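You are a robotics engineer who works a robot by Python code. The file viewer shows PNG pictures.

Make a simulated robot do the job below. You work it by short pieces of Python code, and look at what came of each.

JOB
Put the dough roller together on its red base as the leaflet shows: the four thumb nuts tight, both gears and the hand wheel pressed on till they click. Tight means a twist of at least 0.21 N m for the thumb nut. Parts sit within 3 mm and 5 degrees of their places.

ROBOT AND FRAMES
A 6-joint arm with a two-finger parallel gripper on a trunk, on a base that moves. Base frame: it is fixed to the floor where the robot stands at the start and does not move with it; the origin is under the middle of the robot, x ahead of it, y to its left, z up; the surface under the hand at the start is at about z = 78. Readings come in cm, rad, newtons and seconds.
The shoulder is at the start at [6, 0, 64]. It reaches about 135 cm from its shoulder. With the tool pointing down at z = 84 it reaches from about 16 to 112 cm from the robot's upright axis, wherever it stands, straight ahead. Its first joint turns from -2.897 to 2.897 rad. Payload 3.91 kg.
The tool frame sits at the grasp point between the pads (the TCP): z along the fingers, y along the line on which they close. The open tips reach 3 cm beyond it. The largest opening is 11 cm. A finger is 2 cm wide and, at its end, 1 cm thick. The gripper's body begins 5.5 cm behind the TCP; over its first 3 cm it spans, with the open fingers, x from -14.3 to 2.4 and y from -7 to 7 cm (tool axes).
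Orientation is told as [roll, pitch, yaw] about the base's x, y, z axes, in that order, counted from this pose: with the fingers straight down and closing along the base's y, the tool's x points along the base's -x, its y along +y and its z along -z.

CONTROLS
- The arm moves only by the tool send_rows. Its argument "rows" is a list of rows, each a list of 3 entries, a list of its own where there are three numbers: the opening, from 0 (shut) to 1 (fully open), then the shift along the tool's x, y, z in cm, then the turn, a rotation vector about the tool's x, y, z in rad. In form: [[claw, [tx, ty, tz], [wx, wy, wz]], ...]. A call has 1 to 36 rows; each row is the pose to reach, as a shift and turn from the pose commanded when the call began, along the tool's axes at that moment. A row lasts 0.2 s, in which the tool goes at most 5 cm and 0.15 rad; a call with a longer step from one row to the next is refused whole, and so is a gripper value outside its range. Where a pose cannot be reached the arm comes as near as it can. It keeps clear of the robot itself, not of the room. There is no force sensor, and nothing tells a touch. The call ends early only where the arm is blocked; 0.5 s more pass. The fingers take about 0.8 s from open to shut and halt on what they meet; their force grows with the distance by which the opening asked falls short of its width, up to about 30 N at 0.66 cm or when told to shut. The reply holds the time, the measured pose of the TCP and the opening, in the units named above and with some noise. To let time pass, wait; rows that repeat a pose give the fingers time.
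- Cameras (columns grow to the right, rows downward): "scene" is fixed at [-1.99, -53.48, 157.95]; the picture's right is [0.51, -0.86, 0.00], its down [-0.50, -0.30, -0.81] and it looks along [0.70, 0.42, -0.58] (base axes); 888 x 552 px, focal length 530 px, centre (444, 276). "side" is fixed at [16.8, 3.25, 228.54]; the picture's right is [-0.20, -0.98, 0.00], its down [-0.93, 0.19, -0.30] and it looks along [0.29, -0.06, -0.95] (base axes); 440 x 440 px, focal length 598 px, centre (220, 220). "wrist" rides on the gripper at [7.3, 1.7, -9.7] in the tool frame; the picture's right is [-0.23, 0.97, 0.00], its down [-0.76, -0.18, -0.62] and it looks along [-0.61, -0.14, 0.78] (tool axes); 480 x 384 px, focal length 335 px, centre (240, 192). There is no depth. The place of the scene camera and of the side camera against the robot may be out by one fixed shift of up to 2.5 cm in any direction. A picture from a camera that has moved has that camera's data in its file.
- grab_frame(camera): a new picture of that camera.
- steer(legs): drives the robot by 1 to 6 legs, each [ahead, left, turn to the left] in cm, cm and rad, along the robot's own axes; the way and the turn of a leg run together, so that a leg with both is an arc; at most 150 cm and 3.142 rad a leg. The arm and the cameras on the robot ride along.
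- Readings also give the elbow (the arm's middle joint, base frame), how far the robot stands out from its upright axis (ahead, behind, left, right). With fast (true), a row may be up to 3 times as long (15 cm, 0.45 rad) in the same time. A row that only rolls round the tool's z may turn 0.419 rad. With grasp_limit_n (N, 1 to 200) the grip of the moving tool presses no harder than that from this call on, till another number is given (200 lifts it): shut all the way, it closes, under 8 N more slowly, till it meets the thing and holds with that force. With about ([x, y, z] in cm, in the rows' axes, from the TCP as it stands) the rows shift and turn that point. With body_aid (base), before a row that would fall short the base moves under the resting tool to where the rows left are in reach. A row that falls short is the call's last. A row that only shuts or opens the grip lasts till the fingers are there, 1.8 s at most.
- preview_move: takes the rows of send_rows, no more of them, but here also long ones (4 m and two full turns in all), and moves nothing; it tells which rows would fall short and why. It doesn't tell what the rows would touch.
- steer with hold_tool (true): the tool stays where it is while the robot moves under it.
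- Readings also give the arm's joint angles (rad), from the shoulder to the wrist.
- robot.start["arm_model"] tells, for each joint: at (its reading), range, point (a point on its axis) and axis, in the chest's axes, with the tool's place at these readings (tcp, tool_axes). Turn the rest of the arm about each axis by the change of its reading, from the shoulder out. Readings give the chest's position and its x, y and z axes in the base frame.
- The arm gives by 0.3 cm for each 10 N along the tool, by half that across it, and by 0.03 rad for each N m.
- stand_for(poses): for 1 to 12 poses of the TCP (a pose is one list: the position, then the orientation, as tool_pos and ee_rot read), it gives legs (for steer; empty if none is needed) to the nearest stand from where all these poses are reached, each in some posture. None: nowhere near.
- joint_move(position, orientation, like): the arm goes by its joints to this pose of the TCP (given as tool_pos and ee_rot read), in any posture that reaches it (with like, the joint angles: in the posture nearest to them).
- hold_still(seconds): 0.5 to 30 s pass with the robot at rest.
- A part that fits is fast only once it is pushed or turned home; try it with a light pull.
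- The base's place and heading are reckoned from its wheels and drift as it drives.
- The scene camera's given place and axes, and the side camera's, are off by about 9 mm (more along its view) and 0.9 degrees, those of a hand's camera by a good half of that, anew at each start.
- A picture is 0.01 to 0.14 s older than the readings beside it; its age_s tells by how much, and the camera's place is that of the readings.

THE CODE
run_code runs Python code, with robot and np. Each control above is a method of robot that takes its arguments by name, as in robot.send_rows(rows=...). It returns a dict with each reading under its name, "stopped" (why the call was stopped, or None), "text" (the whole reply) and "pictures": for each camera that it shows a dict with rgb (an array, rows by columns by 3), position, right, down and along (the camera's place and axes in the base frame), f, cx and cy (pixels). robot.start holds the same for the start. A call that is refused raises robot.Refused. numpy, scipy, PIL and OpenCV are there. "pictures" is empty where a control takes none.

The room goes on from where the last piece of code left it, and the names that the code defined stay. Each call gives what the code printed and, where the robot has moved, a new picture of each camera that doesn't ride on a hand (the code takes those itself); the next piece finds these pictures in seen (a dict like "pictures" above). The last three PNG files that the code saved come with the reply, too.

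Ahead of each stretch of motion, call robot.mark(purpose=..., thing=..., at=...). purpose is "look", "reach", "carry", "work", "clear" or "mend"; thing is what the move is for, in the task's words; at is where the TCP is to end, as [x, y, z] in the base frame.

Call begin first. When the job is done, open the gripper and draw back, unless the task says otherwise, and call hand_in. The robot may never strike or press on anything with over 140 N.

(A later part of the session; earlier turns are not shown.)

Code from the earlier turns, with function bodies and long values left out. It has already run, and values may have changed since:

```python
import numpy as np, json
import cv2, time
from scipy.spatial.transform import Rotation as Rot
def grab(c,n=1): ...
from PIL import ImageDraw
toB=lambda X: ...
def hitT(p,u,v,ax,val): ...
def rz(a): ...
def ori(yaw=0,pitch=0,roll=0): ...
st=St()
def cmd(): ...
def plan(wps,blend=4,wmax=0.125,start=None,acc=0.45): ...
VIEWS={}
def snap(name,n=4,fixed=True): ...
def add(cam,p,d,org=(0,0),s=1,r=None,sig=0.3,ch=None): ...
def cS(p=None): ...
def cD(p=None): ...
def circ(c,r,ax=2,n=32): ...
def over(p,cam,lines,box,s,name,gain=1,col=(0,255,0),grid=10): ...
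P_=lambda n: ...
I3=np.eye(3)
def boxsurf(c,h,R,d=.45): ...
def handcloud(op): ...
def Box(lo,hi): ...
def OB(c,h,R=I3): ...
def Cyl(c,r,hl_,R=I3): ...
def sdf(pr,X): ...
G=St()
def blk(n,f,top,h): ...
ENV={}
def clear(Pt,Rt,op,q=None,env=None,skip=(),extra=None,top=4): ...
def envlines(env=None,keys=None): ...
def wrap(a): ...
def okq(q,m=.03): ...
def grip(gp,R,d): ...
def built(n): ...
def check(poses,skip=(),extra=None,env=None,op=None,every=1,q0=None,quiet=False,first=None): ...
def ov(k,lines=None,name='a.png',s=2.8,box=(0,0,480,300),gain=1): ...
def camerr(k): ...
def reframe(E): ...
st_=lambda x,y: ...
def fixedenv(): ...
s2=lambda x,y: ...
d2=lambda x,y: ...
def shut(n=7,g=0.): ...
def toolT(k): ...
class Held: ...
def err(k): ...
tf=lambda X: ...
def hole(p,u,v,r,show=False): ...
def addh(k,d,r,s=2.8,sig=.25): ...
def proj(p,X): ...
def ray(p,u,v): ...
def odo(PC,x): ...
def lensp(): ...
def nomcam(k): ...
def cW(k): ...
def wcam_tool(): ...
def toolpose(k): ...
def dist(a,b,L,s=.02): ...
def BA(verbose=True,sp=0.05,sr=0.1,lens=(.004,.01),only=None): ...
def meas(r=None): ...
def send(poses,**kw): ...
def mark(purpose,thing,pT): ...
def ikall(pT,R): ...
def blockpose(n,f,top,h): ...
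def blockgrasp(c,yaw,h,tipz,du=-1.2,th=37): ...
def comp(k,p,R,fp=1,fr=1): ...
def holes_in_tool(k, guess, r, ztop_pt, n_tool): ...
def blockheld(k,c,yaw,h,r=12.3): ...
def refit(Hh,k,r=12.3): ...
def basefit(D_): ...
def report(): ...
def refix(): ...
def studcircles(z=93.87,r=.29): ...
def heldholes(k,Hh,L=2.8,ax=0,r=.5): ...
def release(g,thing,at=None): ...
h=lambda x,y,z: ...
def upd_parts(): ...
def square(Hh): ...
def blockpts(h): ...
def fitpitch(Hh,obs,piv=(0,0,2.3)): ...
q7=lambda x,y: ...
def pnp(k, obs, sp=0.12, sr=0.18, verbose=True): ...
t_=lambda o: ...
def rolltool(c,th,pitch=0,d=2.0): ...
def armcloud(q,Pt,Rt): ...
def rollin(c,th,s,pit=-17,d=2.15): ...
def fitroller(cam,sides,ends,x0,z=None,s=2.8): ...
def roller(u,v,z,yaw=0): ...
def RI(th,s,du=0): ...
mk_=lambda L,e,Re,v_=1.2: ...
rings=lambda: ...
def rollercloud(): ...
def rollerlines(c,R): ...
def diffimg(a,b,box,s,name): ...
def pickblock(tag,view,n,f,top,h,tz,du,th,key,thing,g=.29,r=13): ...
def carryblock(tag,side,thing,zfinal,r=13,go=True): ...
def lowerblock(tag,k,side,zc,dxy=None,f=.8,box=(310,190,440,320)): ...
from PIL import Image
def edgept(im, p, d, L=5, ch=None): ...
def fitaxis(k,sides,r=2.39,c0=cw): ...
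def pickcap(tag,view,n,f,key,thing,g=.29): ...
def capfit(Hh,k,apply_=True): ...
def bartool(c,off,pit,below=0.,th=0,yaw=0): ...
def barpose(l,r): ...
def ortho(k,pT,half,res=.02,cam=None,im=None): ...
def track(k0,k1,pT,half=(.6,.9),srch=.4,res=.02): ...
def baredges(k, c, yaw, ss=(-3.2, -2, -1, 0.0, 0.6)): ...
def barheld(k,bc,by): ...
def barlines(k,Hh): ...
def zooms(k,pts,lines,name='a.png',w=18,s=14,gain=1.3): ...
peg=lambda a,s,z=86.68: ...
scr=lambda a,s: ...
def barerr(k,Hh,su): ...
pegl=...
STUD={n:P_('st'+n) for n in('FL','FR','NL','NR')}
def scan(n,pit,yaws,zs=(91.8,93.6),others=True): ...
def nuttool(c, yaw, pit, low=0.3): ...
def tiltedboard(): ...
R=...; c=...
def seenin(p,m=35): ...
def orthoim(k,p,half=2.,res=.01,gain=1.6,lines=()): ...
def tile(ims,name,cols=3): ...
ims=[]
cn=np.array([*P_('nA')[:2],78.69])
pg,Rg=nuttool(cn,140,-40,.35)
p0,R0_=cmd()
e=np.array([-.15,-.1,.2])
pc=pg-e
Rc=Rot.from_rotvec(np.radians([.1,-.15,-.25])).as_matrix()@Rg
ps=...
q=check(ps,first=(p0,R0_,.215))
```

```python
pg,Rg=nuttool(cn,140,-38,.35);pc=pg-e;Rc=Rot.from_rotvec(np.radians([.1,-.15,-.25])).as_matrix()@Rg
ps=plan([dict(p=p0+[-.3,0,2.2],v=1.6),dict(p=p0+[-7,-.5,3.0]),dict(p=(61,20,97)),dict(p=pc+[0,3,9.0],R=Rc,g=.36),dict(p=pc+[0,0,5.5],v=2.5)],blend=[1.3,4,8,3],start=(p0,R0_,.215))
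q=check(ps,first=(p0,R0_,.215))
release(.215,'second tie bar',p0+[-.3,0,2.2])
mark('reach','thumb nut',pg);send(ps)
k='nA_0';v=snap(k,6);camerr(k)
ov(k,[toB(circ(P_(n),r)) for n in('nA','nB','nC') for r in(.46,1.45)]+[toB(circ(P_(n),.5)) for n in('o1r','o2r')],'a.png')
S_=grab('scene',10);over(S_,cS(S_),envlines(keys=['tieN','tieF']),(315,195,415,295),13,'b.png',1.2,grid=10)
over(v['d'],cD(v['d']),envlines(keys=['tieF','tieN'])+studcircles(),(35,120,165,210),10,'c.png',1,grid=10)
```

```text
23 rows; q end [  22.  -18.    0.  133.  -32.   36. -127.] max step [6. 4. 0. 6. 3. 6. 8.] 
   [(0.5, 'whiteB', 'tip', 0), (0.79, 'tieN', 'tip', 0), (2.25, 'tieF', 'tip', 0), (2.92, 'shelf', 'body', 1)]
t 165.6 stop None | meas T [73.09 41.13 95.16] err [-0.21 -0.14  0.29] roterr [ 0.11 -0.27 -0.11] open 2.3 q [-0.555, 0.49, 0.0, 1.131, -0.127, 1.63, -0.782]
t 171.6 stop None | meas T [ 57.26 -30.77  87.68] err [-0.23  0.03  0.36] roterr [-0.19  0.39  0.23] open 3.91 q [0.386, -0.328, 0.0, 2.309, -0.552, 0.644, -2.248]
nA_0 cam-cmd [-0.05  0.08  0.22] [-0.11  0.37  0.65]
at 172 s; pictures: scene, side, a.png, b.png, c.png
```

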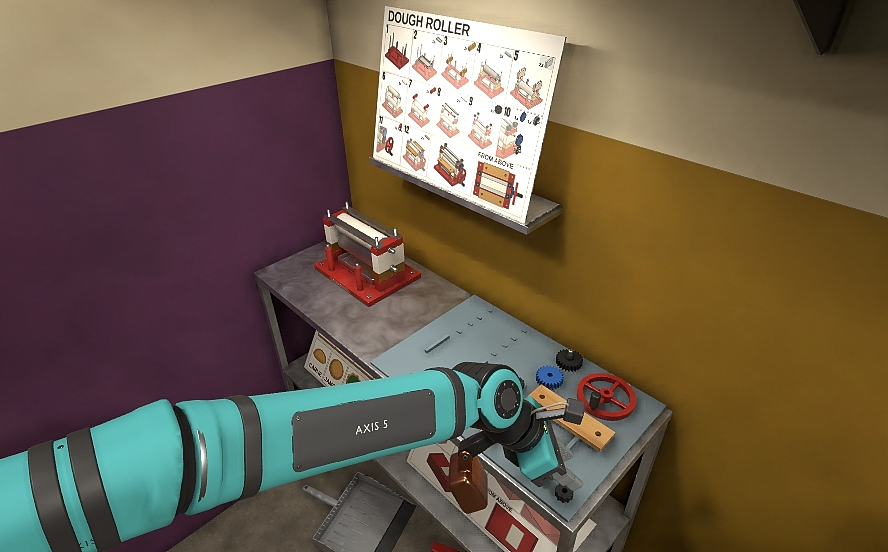

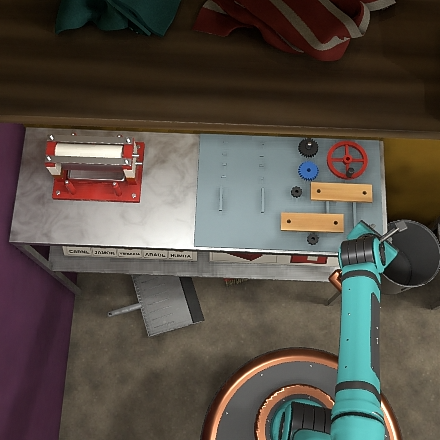

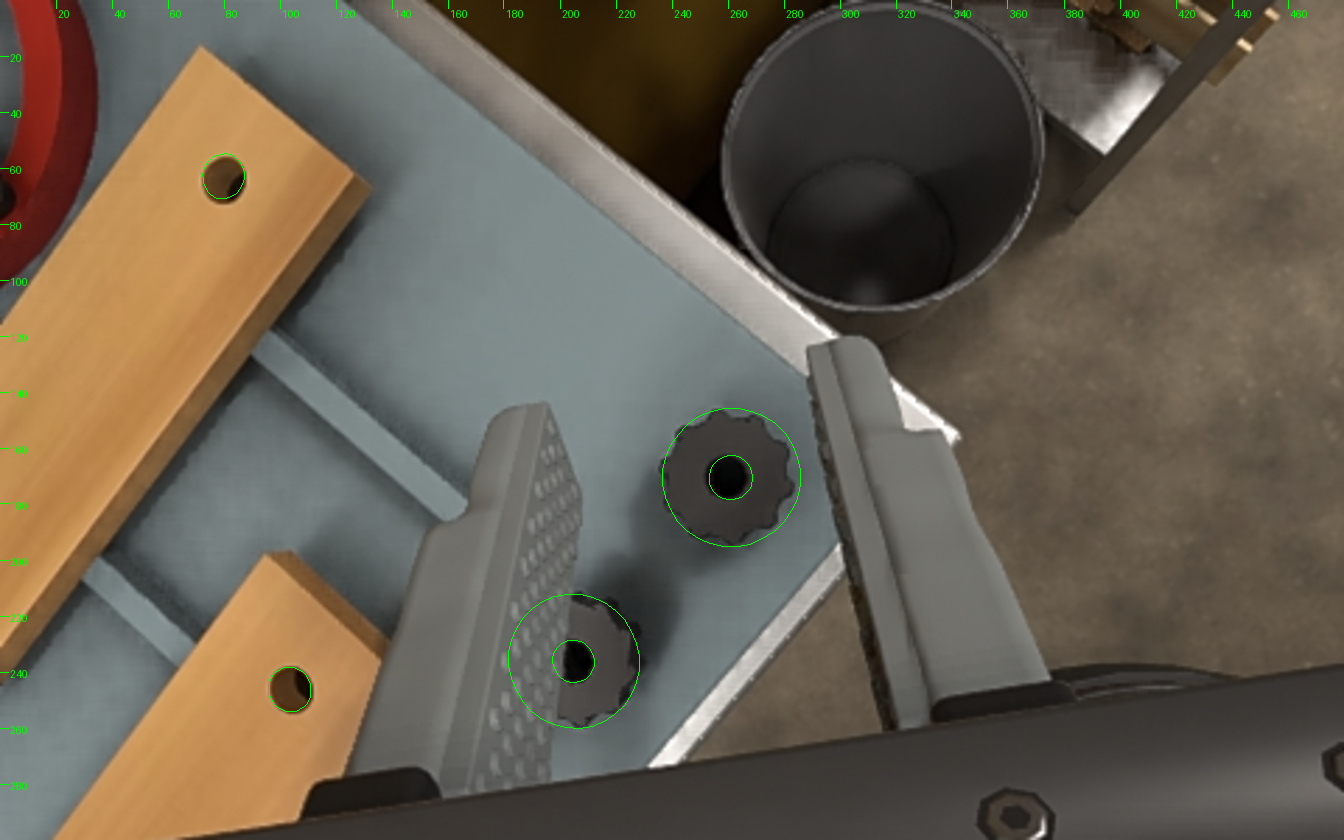

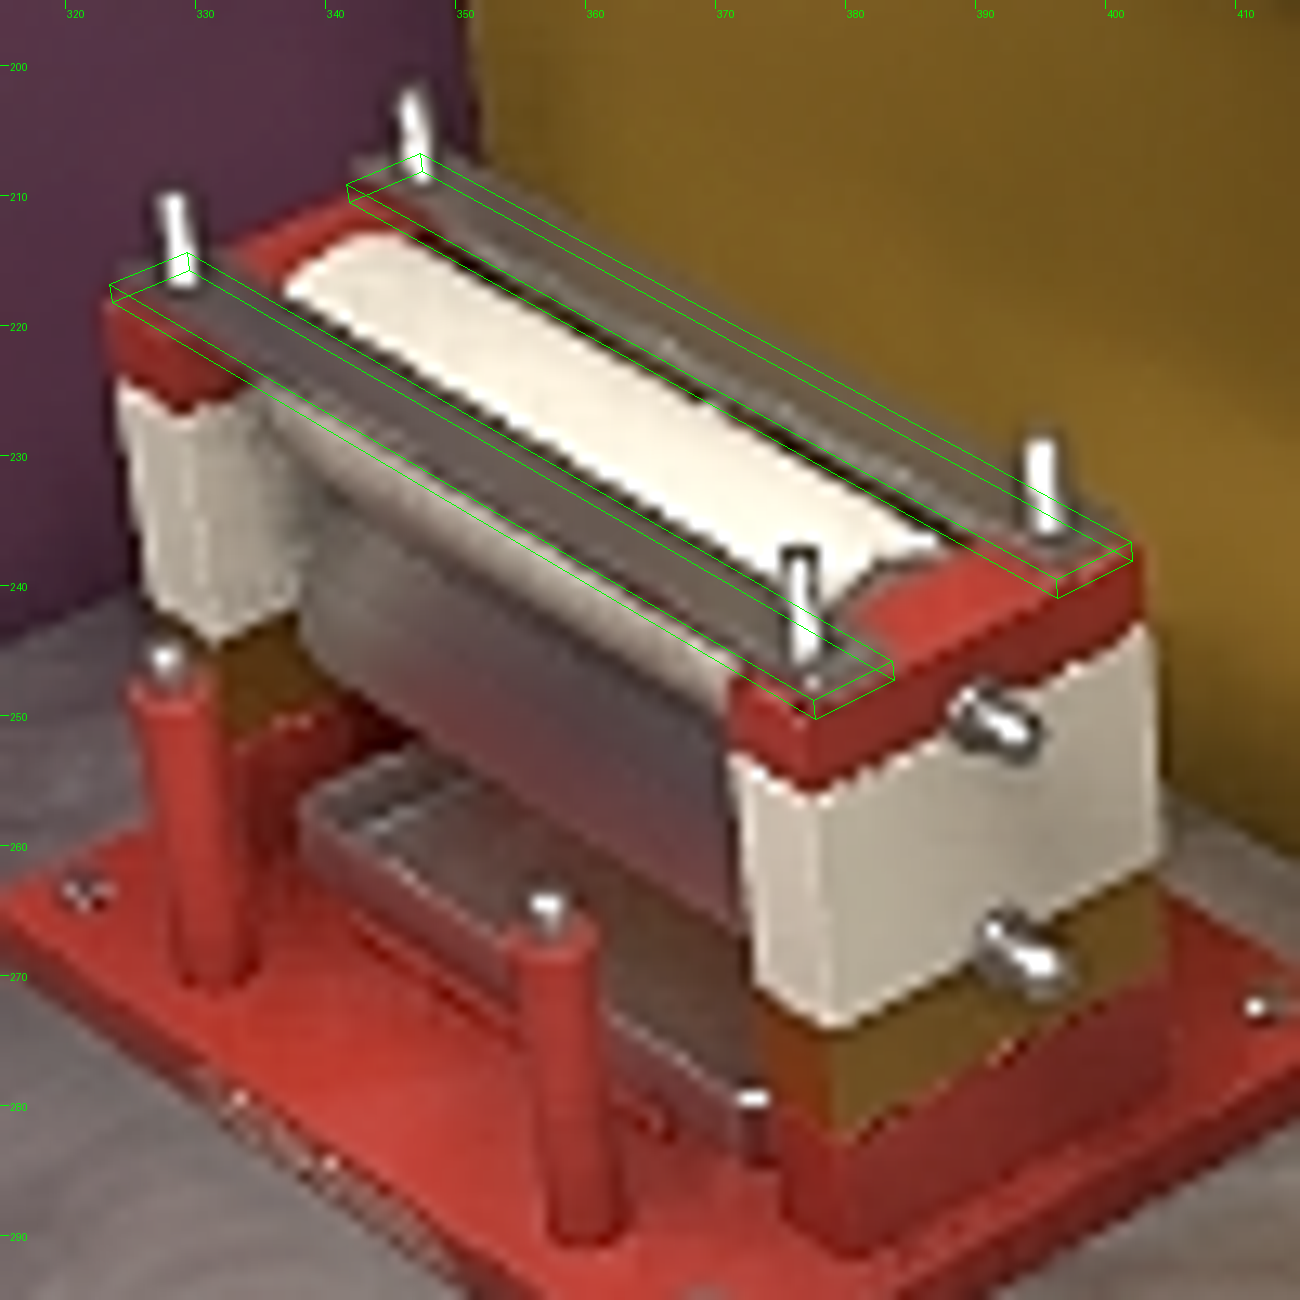

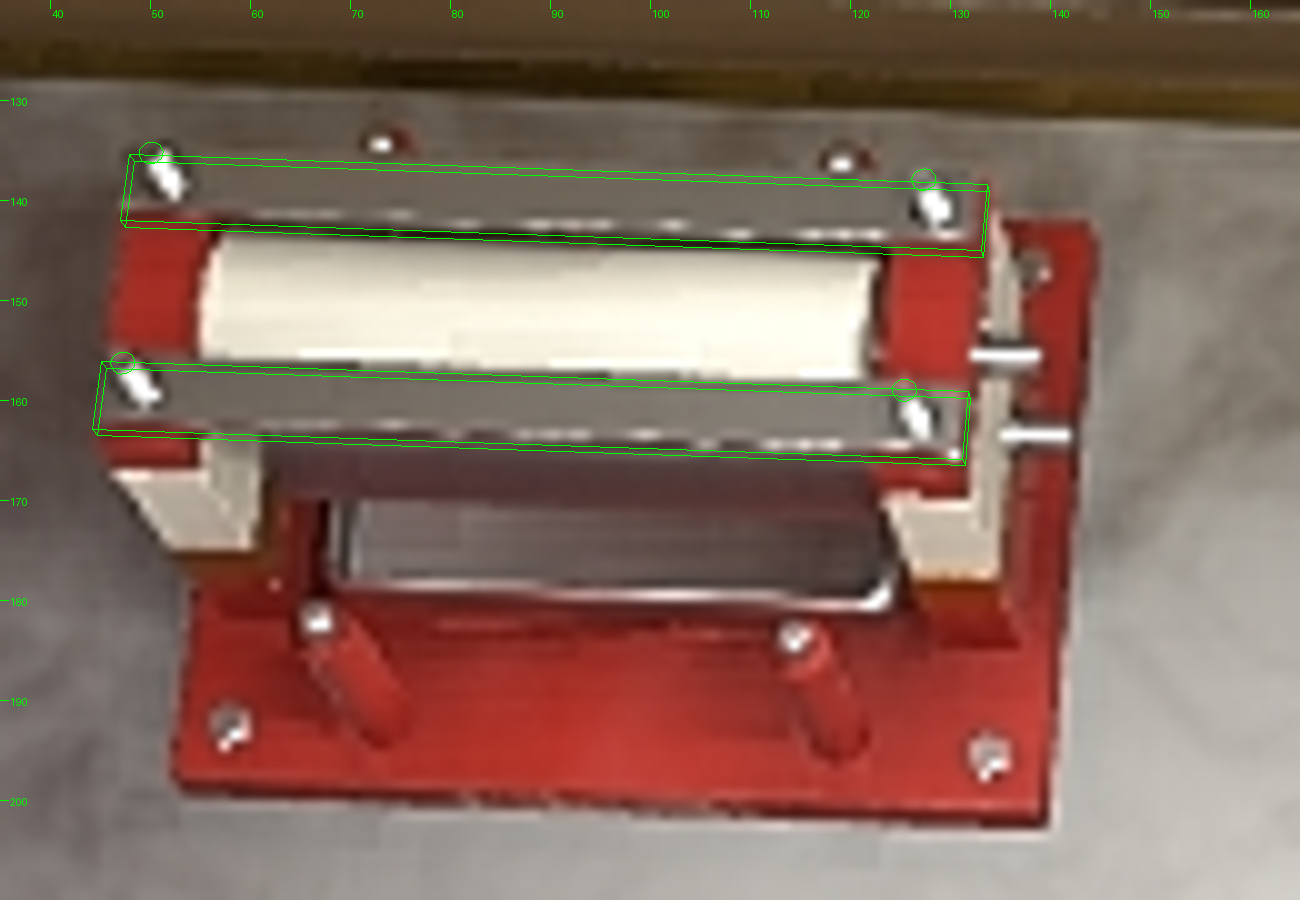

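```python
addh('nA_0',dict(nA=(727,477)),7.5);addh('nA_0',dict(o1r=(291,690),o2r=(224,179)),8.2)
add('nA_0',None,dict(nB=(577,662)),s=2.8,sig=.6)
BA(sp=.09,sr=.13,verbose=False);camerr('nA_0')
for n in('nA','nB','o1r','o2r'): print(n,P_(n).round(2))
def lobes(k,p,show=None,half=2.):
    A=ortho(k,p,(half,half),.01);ref=np.median(A[int(half*100)+60:int(half*100)+90,int(half*100)-20:int(half*100)+20].reshape(-1,3),0)
    th=np.radians(np.arange(0,360,2.));rs=np.arange(1.0,1.7,.01)
    X=(half+np.outer(np.cos(th),rs))*100;Y=(half+np.outer(np.sin(th),rs))*100
    C=cv2.remap(A,Y.astype(np.float32),X.astype(np.float32),cv2.INTER_LINEAR);d=np.linalg.norm(C-C[:,:8].mean(1,keepdims=True),axis=2)
    r=np.array([rs[np.argmax(x>16)] if (x>16).any() else np.nan for x in d]);return np.degrees(th),r
th,r=lobes('nA_0',P_('nA'));m=np.isfinite(r)&(r>1.1)
Bm=np.stack([1+0*th,np.cos(np.radians(th)),np.sin(np.radians(th)),np.cos(np.radians(10*th)),np.sin(np.radians(10*th))],1);x=np.linalg.lstsq(Bm[m],r[m],rcond=None)[0]
print(x.round(3),'phase',np.degrees(np.arctan2(x[4],x[3]))/10,np.nanpercentile(r,[10,90]))
tile([orthoim('nA_0',P_('nA'),res=.005,lines=[circ(P_('nA'),1.44),circ(P_('nA'),.45)])],'a.png')
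```

```text
nA [-0.24 -0.    7.53  0.06]; 
o1r [0.19 0.14 7.97 0.04]; o2r [0.1  0.57 7.99 0.05]; 
nA_0 cam-cmd [-0.09  0.05  0.31] [-0.11  0.36  0.52]
nA [ 58.28 -31.64  80.22]
nB [ 58.3  -26.45  80.23]
o1r [ 62.74 -21.82  80.57]
o2r [ 71.28 -29.6   80.43]
[ 1.321 -0.001  0.011  0.013 -0.076] phase -8.063486211645573 [1.236 1.43 ]
at 172 s; pictures: a.png
```

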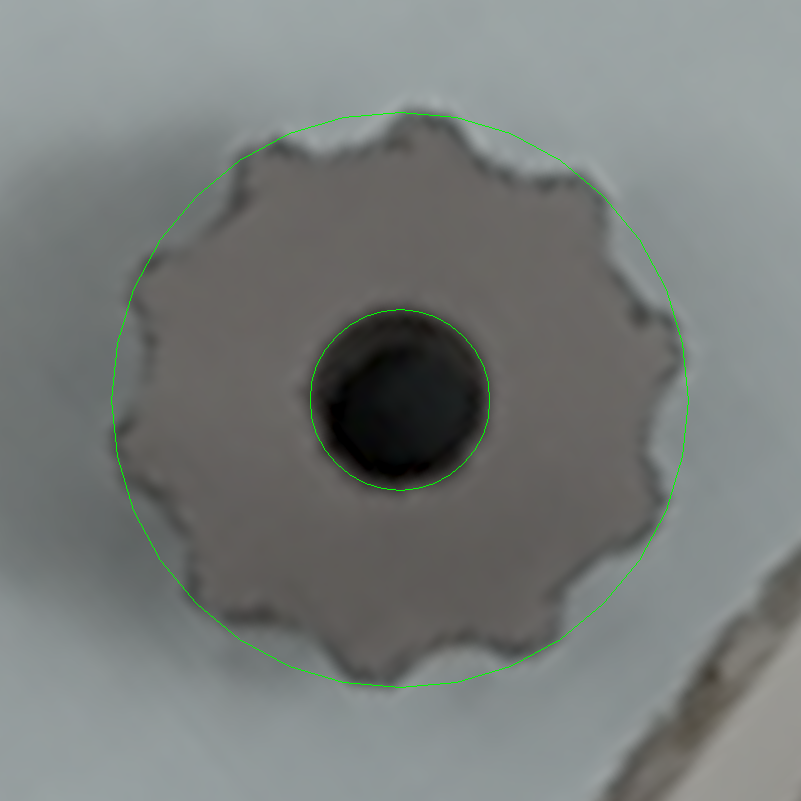

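```python
NH=1.55
def nutcloud(): return np.concatenate([circ((0,0,z),r,2,20) for z in(0,NH) for r in(1.45,.9)]+[circ((0,0,NH/2),1.45,2,20)])
def nutfit(Hh,k,apply_=True,r=10.8):
    n=Hh.R[:,2];top=Hh.c+n*NH;g=proj(wcam_tool(),[top]);o=holes_in_tool(k,g,r,top,n)[0];d=o[0]-top
    print('hole px',np.round(o[1:],2),'shift',d.round(2))
    if apply_: Hh.c=Hh.c+d
def nutlines(k,Hh):
    c,R=Hh.world(k);return [toB(circ(c+R[:,2]*z,r,R[:,2])) for z,r in((0,.45),(NH,.45),(NH,1.45))]
def picknut(tag,view,name,yaw,pit,thing,g=.35,low=.35):
    cn=np.array([*P_(name)[:2],78.68]);pg,Rg=nuttool(cn,yaw,pit,low);pc,Rc=comp(view,pg,Rg,1,.6);pc=pc+[-.03,0,.07]
    ps=plan([dict(p=pc+[0,0,2.6],R=Rc,g=g),dict(p=pc,v=1.3)],blend=1.3);check(ps)
    mark('reach',thing,pg);send(ps)
    if st.r['stopped']: return
    k=tag+'_1';snap(k,4,fixed=False);dd=toolT(k)[0]-pg;print('off',dd.round(2),(meas()[0]-pg).round(2))
    ov(k,[toB(circ(P_(name),r)) for r in(.45,1.45)],'b.png',gain=1.3)
    if np.abs(dd).max()>.33: return
    shut(7.5);snap(tag+'_2');camerr(tag+'_2')
    Pa=(toolT(tag+'_1')[0]+toolT(tag+'_2')[0])/2;Ra=toolT(tag+'_2')[1]
    Hh=Held((Pa,Ra),cn,I3,nutcloud());Hh.h=NH;print('in tool',Hh.c.round(2),Hh.R[:,2].round(3))
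    n=Hh.R[:,2].copy();n[1]=0;n/=np.linalg.norm(n);ey=np.array([0,1.,0]);Hh.R=np.stack([np.cross(ey,n),ey,n],1);Hh.c[1]=0
    nutfit(Hh,tag+'_2');del ENV['nut'+name[1]];print(Hh.c.round(2))
    ov(tag+'_2',nutlines(tag+'_2',Hh),'a.png',gain=1.3);return Hh
H=picknut('nA','nA_0','nA',136.8,-38,'thumb nut')
```

```text
4 rows; q end [  21.  -15.    0.  137.  -41.   33. -115.] max step [1. 1. 0. 2. 4. 1. 6.] 
   [(0.1, 'mat', 'tip', 3), (0.42, 'nutA', 'tip', 2), (0.78, 'table', 'tip', 3), (0.84, 'nutB', 'tip', 3), (2.37, 'rails', 'tip', 2)]
t 172.9 stop None | meas T [ 57.25 -31.16  82.14] err [-0.23 -0.28  0.37] roterr [-0.1   0.5  -0.06] open 3.91 q [0.375, -0.276, 0.0, 2.382, -0.696, 0.583, -2.032]
off [-0.11 -0.06 -0.  ] [-0.17 -0.33  0.13]
t 174.1 stop None | meas T [ 57.28 -31.12  82.13] err [-0.2  -0.23  0.36] roterr [0.14 0.43 0.12] open 2.76 q [0.375, -0.276, 0.0, 2.382, -0.689, 0.581, -2.033]
nA_2 cam-cmd [-0.21 -0.13  0.28] [0.13 0.41 0.35]
in tool [-1.11 -0.18  3.38] [ 0.612 -0.    -0.791]
hole px [246.62 165.73  10.81] shift [0.01 0.01 0.01]
[-1.1   0.01  3.38]
at 174 s; pictures: scene, side, b.png, a.png
```

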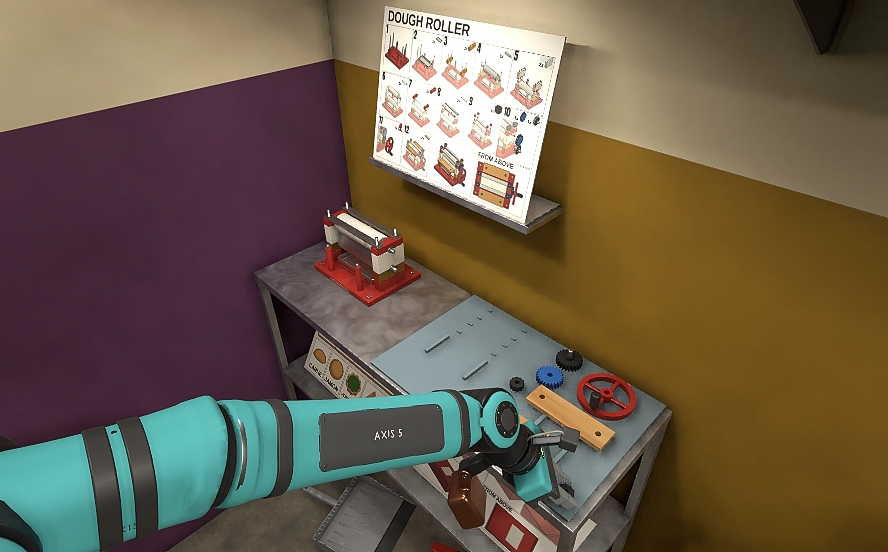

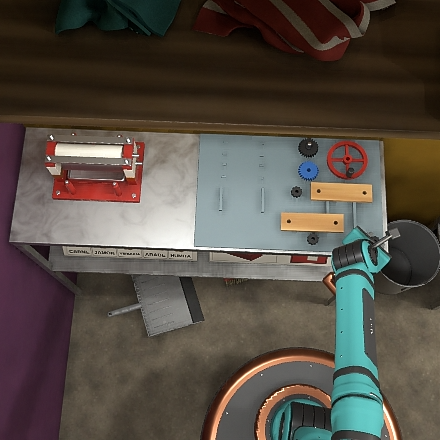

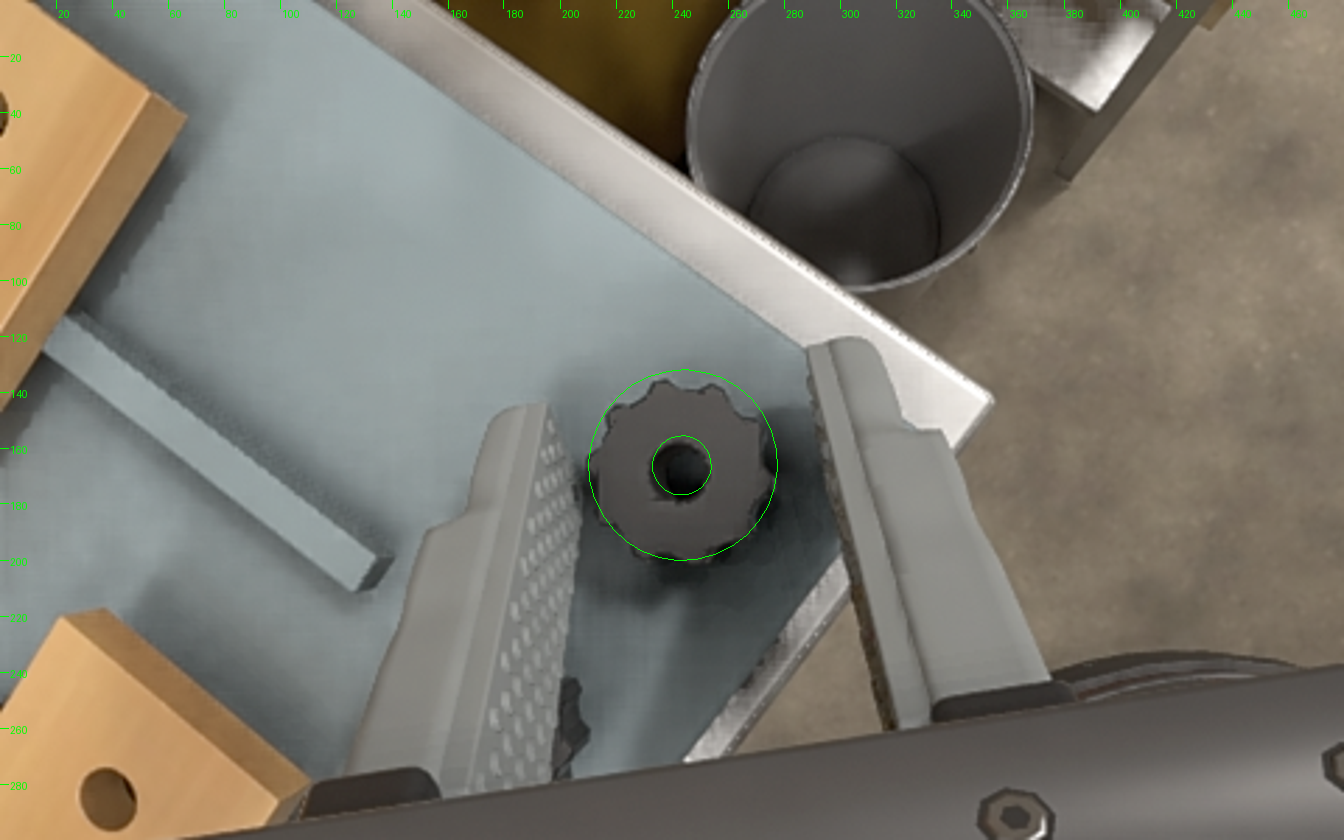

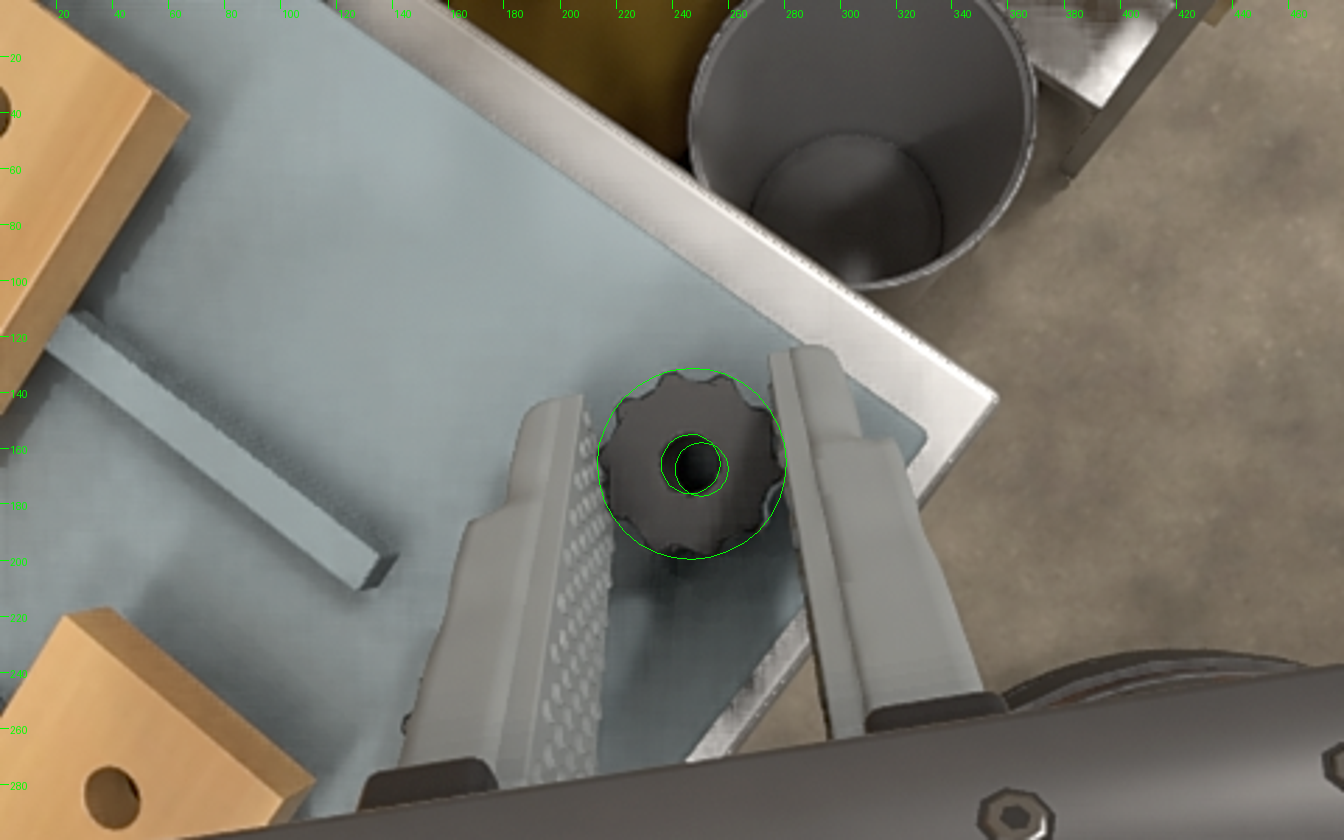

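```python
for n in('tieN','tieF'): ENV[n]=[OB((G.cu+(2.8 if n=='tieF' else -2.8),G.cv,91.75),(.9,10.6,.2))]
for s,n in((-1,'R'),(1,'L')): ENV['red'+n]=[OB((G.cu,G.cv+s*9.5,90.62),(4,1.09,.93))]
e=np.array([-.33,-.03,.0]);Re=Rot.from_rotvec(np.radians([-.05,.2,.35])).as_matrix()
pf,Rf=H.tool((*STUD['NR'][:2],94.25),rz(211));pc,Rc=pf-e,Re.T@Rf;p0,R0_=cmd()
ps=plan([dict(p=p0+[0,0,6],v=2.5),dict(p=(59,-5,95),R=ori(160,-38)),dict(p=pc+[-3,-4,1.6],R=Rc),dict(p=pc+[-.4,-.5,1.0],v=2.5),dict(p=pc,v=1.2)],blend=[4,10,3,.8])
check(ps,extra=H.cloud,op=2.76);print(pf,pc)
```

```text
20 rows; q end [ -26.    6.    0.   98.   -8.   39. -167.] max step [5. 3. 0. 4. 5. 3. 8.] 
   [(0.35, 'studs', 'held', 19), (0.67, 'mat', 'held', 0), (1.35, 'table', 'held', 0), (1.58, 'nutB', 'tip', 0), (2.3, 'tieN', 'held', 19), (2.42, 'whiteB', 'held', 19), (2.7, 'redR', 'held', 19), (2.81, 'shelf', 'cam', 19), (2.95, 'rails', 'tip', 0)]
[71.74216697 30.71058603 97.5983674 ] [72.07216697 30.74058603 97.5983674 ]
at 174 s; pictures: none, as the robot has not moved
```

```python
mark('carry','thumb nut',H.tool((*STUD['NR'][:2],93.),rz(211))[0])
send([(p0,R0_,0.)]+ps,grasp_limit_n=200)
k='nA_3';v=snap(k,8);camerr(k);nutfit(H,k,False);c_,R_=H.world(k);print((c_-STUD['NR']).round(2),R_[:,2].round(3))
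ov(k,studcircles(93.82)+nutlines(k,H)+pegl+envlines(keys=['tieN','tieF']),'a.png',gain=1.2)
ov(k,studcircles(93.82)+nutlines(k,H),'b.png',s=20,box=(222,142,272,190),gain=2.2)
```

```text
t 179.3 stop None | meas T [71.93 30.64 97.4 ] err [-0.15 -0.1  -0.2 ] roterr [-0.14 -0.1   0.1 ] open 2.69 q [-0.459, 0.096, 0.0, 1.716, -0.152, 0.675, -2.906]
nA_3 cam-cmd [-0.18  0.16 -0.08] [-0.12 -0.06  0.2 ]
hole px [246.47 166.32  11.1 ] shift [-0.02 -0.01 -0.01]
[0.16 0.18 0.36] [-0.005  0.001  1.   ]
at 179 s; pictures: scene, side, a.png, b.png
```

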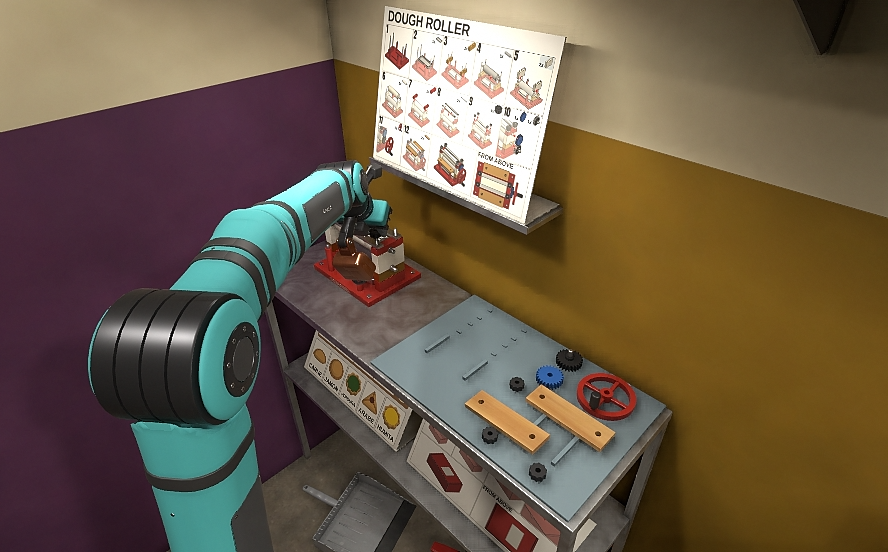

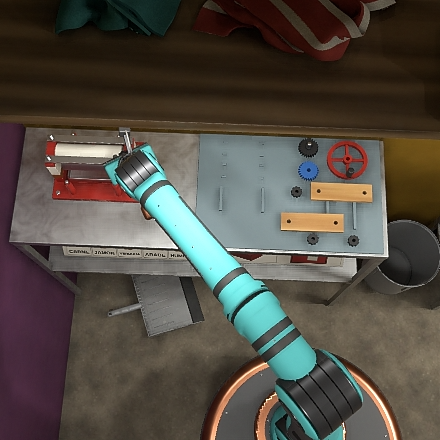

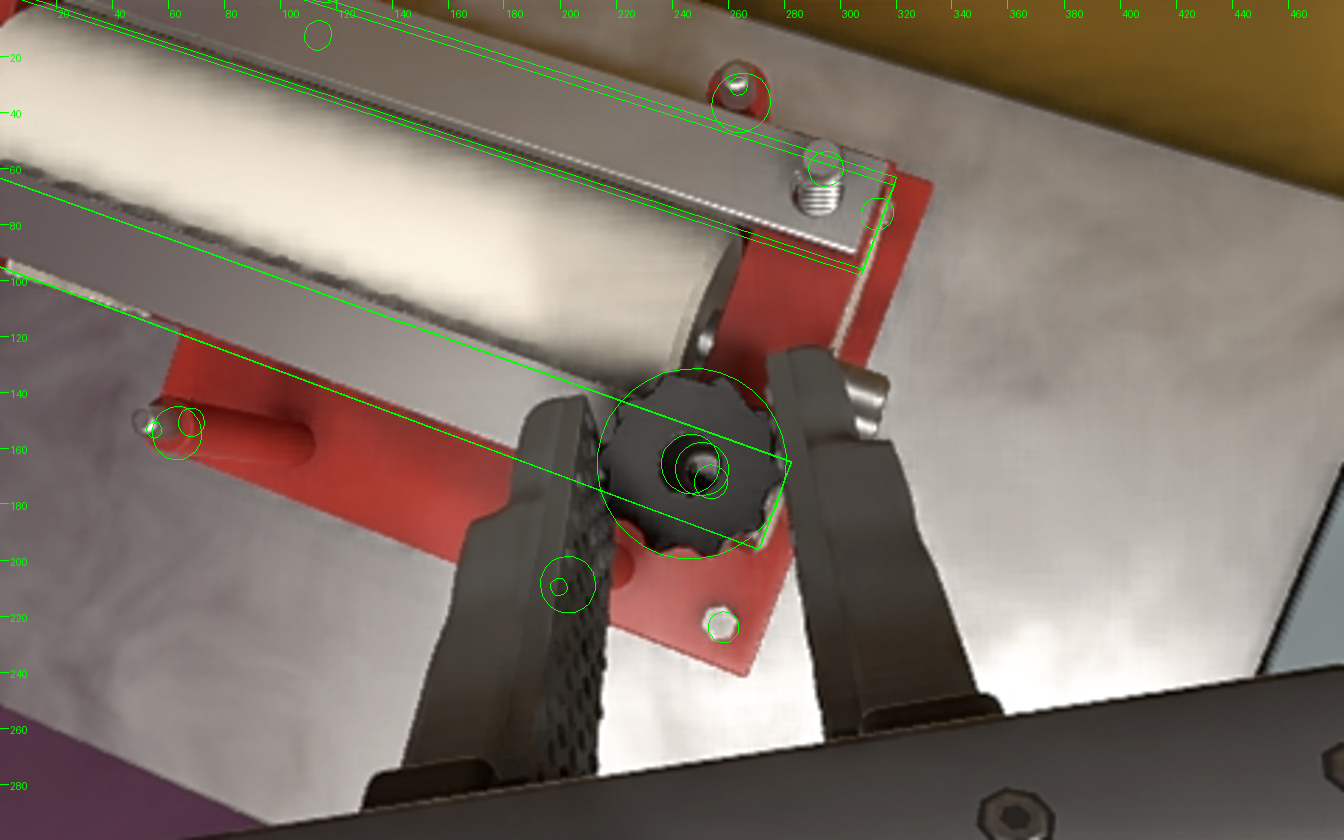

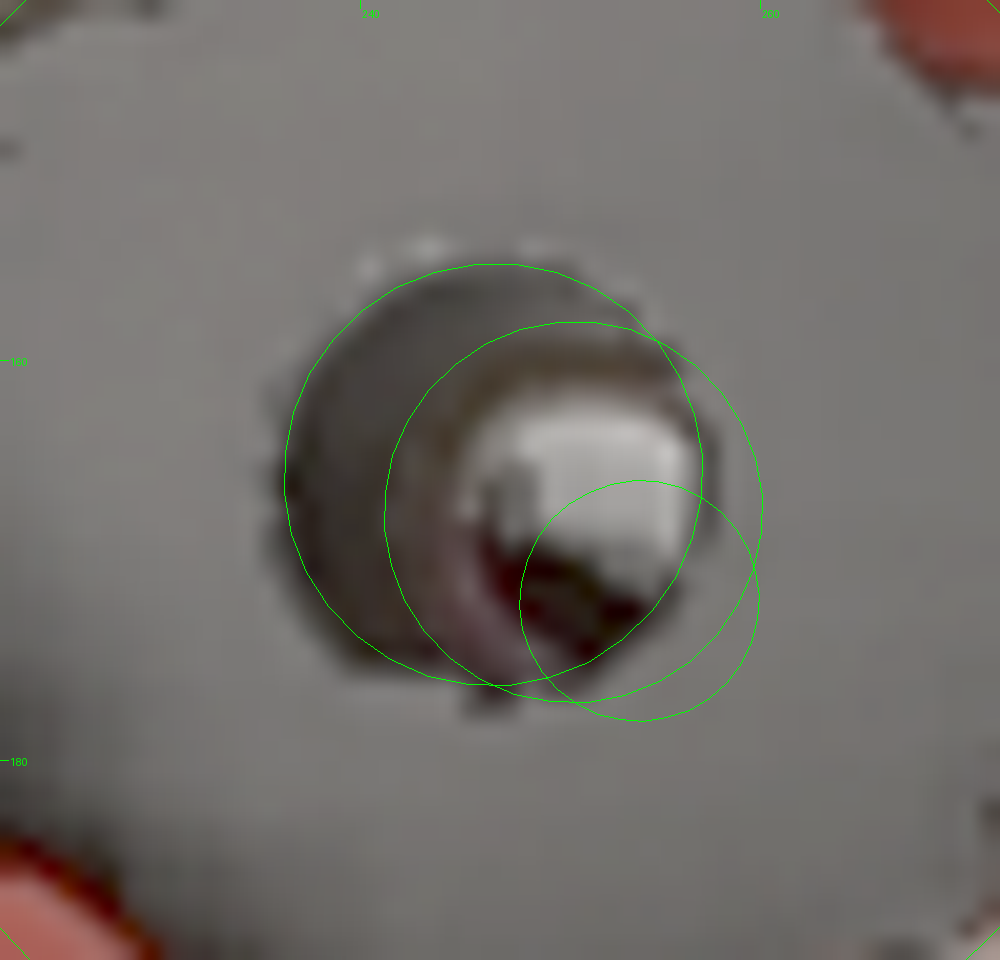

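```python
zooms('nA_3',[STUD['FR'],peg(1,-1),peg(-1,1),scr(-1,-1),(G.cu+2.8,G.cv-10.2,91.95),(G.cu-2.8,G.cv-1,91.95)],studcircles(93.82)+pegl+envlines(keys=['tieN','tieF']),'a.png',w=20,s=12,gain=1.1)
```

```text
[78.38 31.31 93.81] [295.04  60.86] (275, 40)
[82.2  34.82 86.68] [263.76  30.75] (243, 10)
[69.   46.82 86.68] [ 55.07 153.55] (35, 133)
[68.6  30.82 79.6 ] [258.43 223.99] (238, 203)
[78.4  30.62 91.95] [306.81  77.62] (286, 57)
[72.8  39.82 91.95] [117.71 122.57] (97, 102)
at 179 s; pictures: a.png
```

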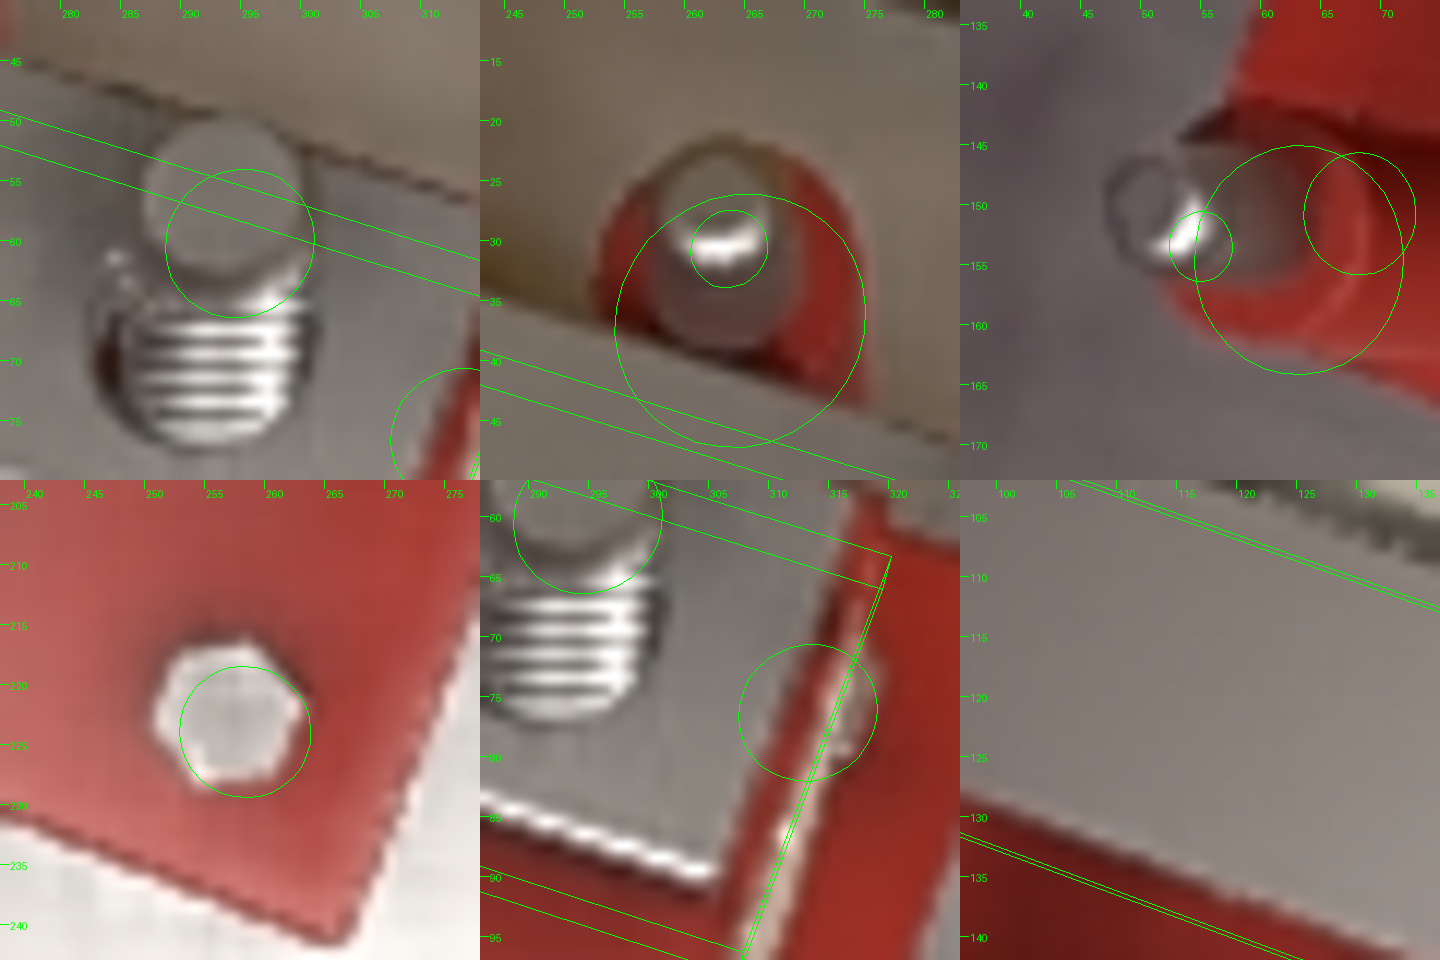

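```python
pnp('nA_3',{'stFR':(293.3,56.2),'pFR':(262.6,26.6),'pNL':(50.8,150.3),'sNR':(256.8,222.4),'stNR':(251.5,169)},sp=.12,sr=.2);camerr('nA_3')
nutfit(H,'nA_3');c_,R_=H.world('nA_3');print((c_-STUD['NR']).round(2),R_[:,2].round(3))
c=cW('nA_3')
# tie bar top: where the far stud's axis meets it, and its width
for z in(91.8,92.0,92.2): print(z,hitT(c,291.6,69.6,2,z).round(2),hitT(c,305.8,91.3,2,z).round(2),hitT(c,316.8,58,2,z).round(2))
ov('nA_3',studcircles(93.82)+nutlines('nA_3',H)+pegl+envlines(keys=['tieN','tieF']),'a.png',gain=1.2)
```

```text
pnp [ 0.07  0.1   0.2  -0.18  0.19 -0.04] res [ 0.1 -0.2 -0.1  0.3  0.6  0.2 -0.3 -0.1 -0.1  0.1]
nA_3 cam-cmd [-0.29  0.04 -0.3 ] [-0.35  0.03  0.27]
hole px [246.47 166.32  11.1 ] shift [-0.02 -0.01 -0.01]
[0.03 0.04 0.14] [-0.003  0.005  1.   ]
91.8 [78.42 31.37 91.8 ] [77.58 30.28 91.8 ] [79.37 30.35 91.8 ]
92.0 [78.35 31.35 92.  ] [77.53 30.27 92.  ] [79.29 30.34 92.  ]
92.2 [78.29 31.33 92.2 ] [77.47 30.26 92.2 ] [79.22 30.33 92.2 ]
at 179 s; pictures: a.png
```

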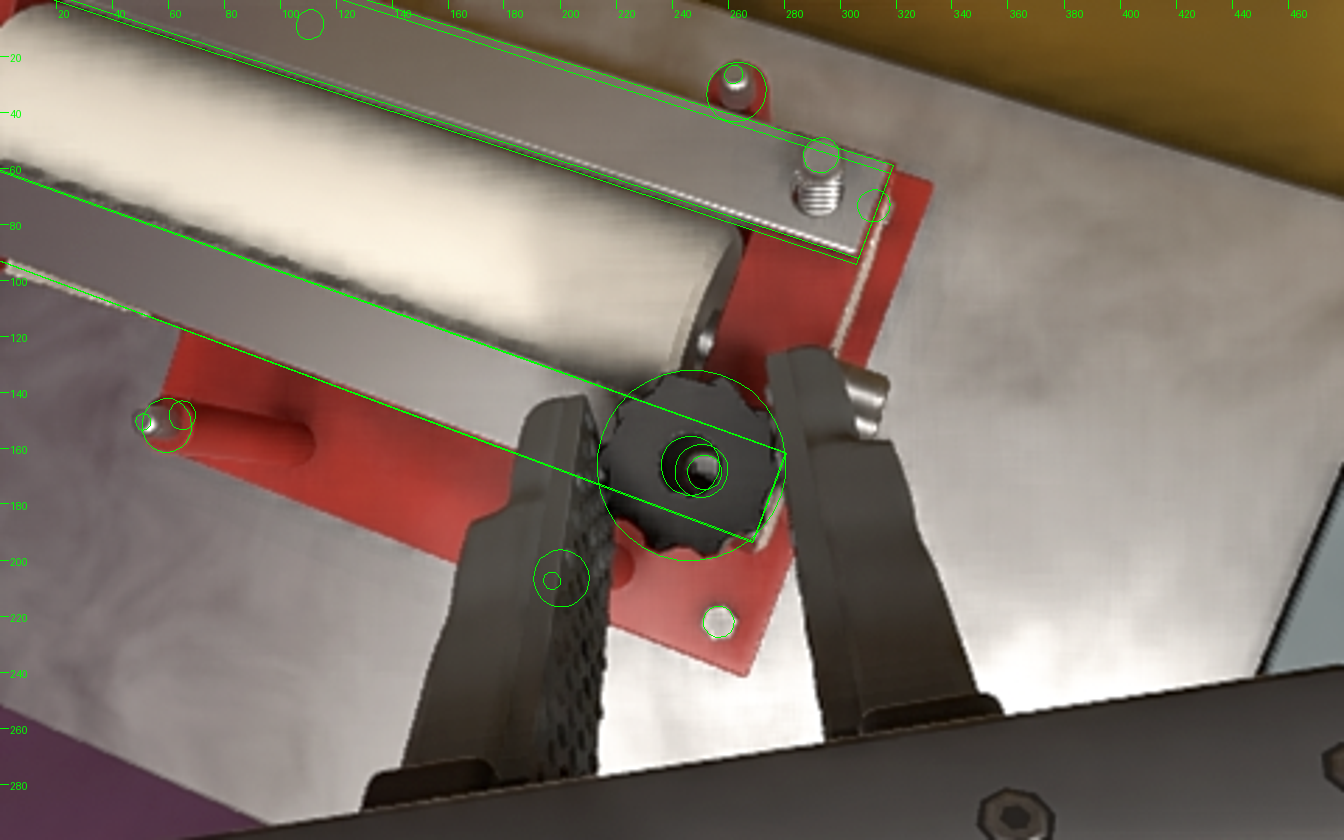

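```python
p0,R0_=cmd();m0=meas()[0]
ps=plan([dict(p=p0+[-.02,-.03,-1.1],v=.45)]);send(ps)
k='nA_4';v=snap(k,8);camerr(k);nutfit(H,k,False);c_,R_=H.world(k);print((c_-STUD['NR']).round(2),R_[:,2].round(3),meas()[0]-m0)
ov(k,studcircles(93.82)+nutlines(k,H)+pegl+envlines(keys=['tieN','tieF']),'a.png',gain=1.2)
ov(k,[],'b.png',s=20,box=(222,142,272,190),gain=2.2)
zooms(k,[STUD['FR'],peg(1,-1),peg(-1,1),scr(-1,-1)],studcircles(93.82)+pegl,'c.png',w=20,s=12,gain=1.1)
```

```text
t 180.4 stop None | meas T [71.84 30.46 96.5 ] err [-0.22 -0.26  0.  ] roterr [-0.14 -0.1   0.1 ] open 2.69 q [-0.459, 0.098, 0.0, 1.733, -0.155, 0.658, -2.902]
nA_4 cam-cmd [-0.4   0.02 -0.04] [-0.13 -0.12  0.26]
hole px [245.   166.67  10.13] shift [-0.   -0.06 -0.  ]
[-0.1   0.01 -0.7 ] [-0.006  0.001  1.   ] [-0.08988919 -0.1855261  -0.9       ]
[78.38 31.31 93.81] [294.1   45.72] (274, 25)
[82.2  34.82 86.68] [261.68  19.27] (241, -1)
[69.   46.82 86.68] [ 44.03 148.18] (24, 128)
[68.6  30.82 79.6 ] [256.46 222.3 ] (236, 202)
at 180 s; pictures: scene, side, a.png, b.png, c.png
```

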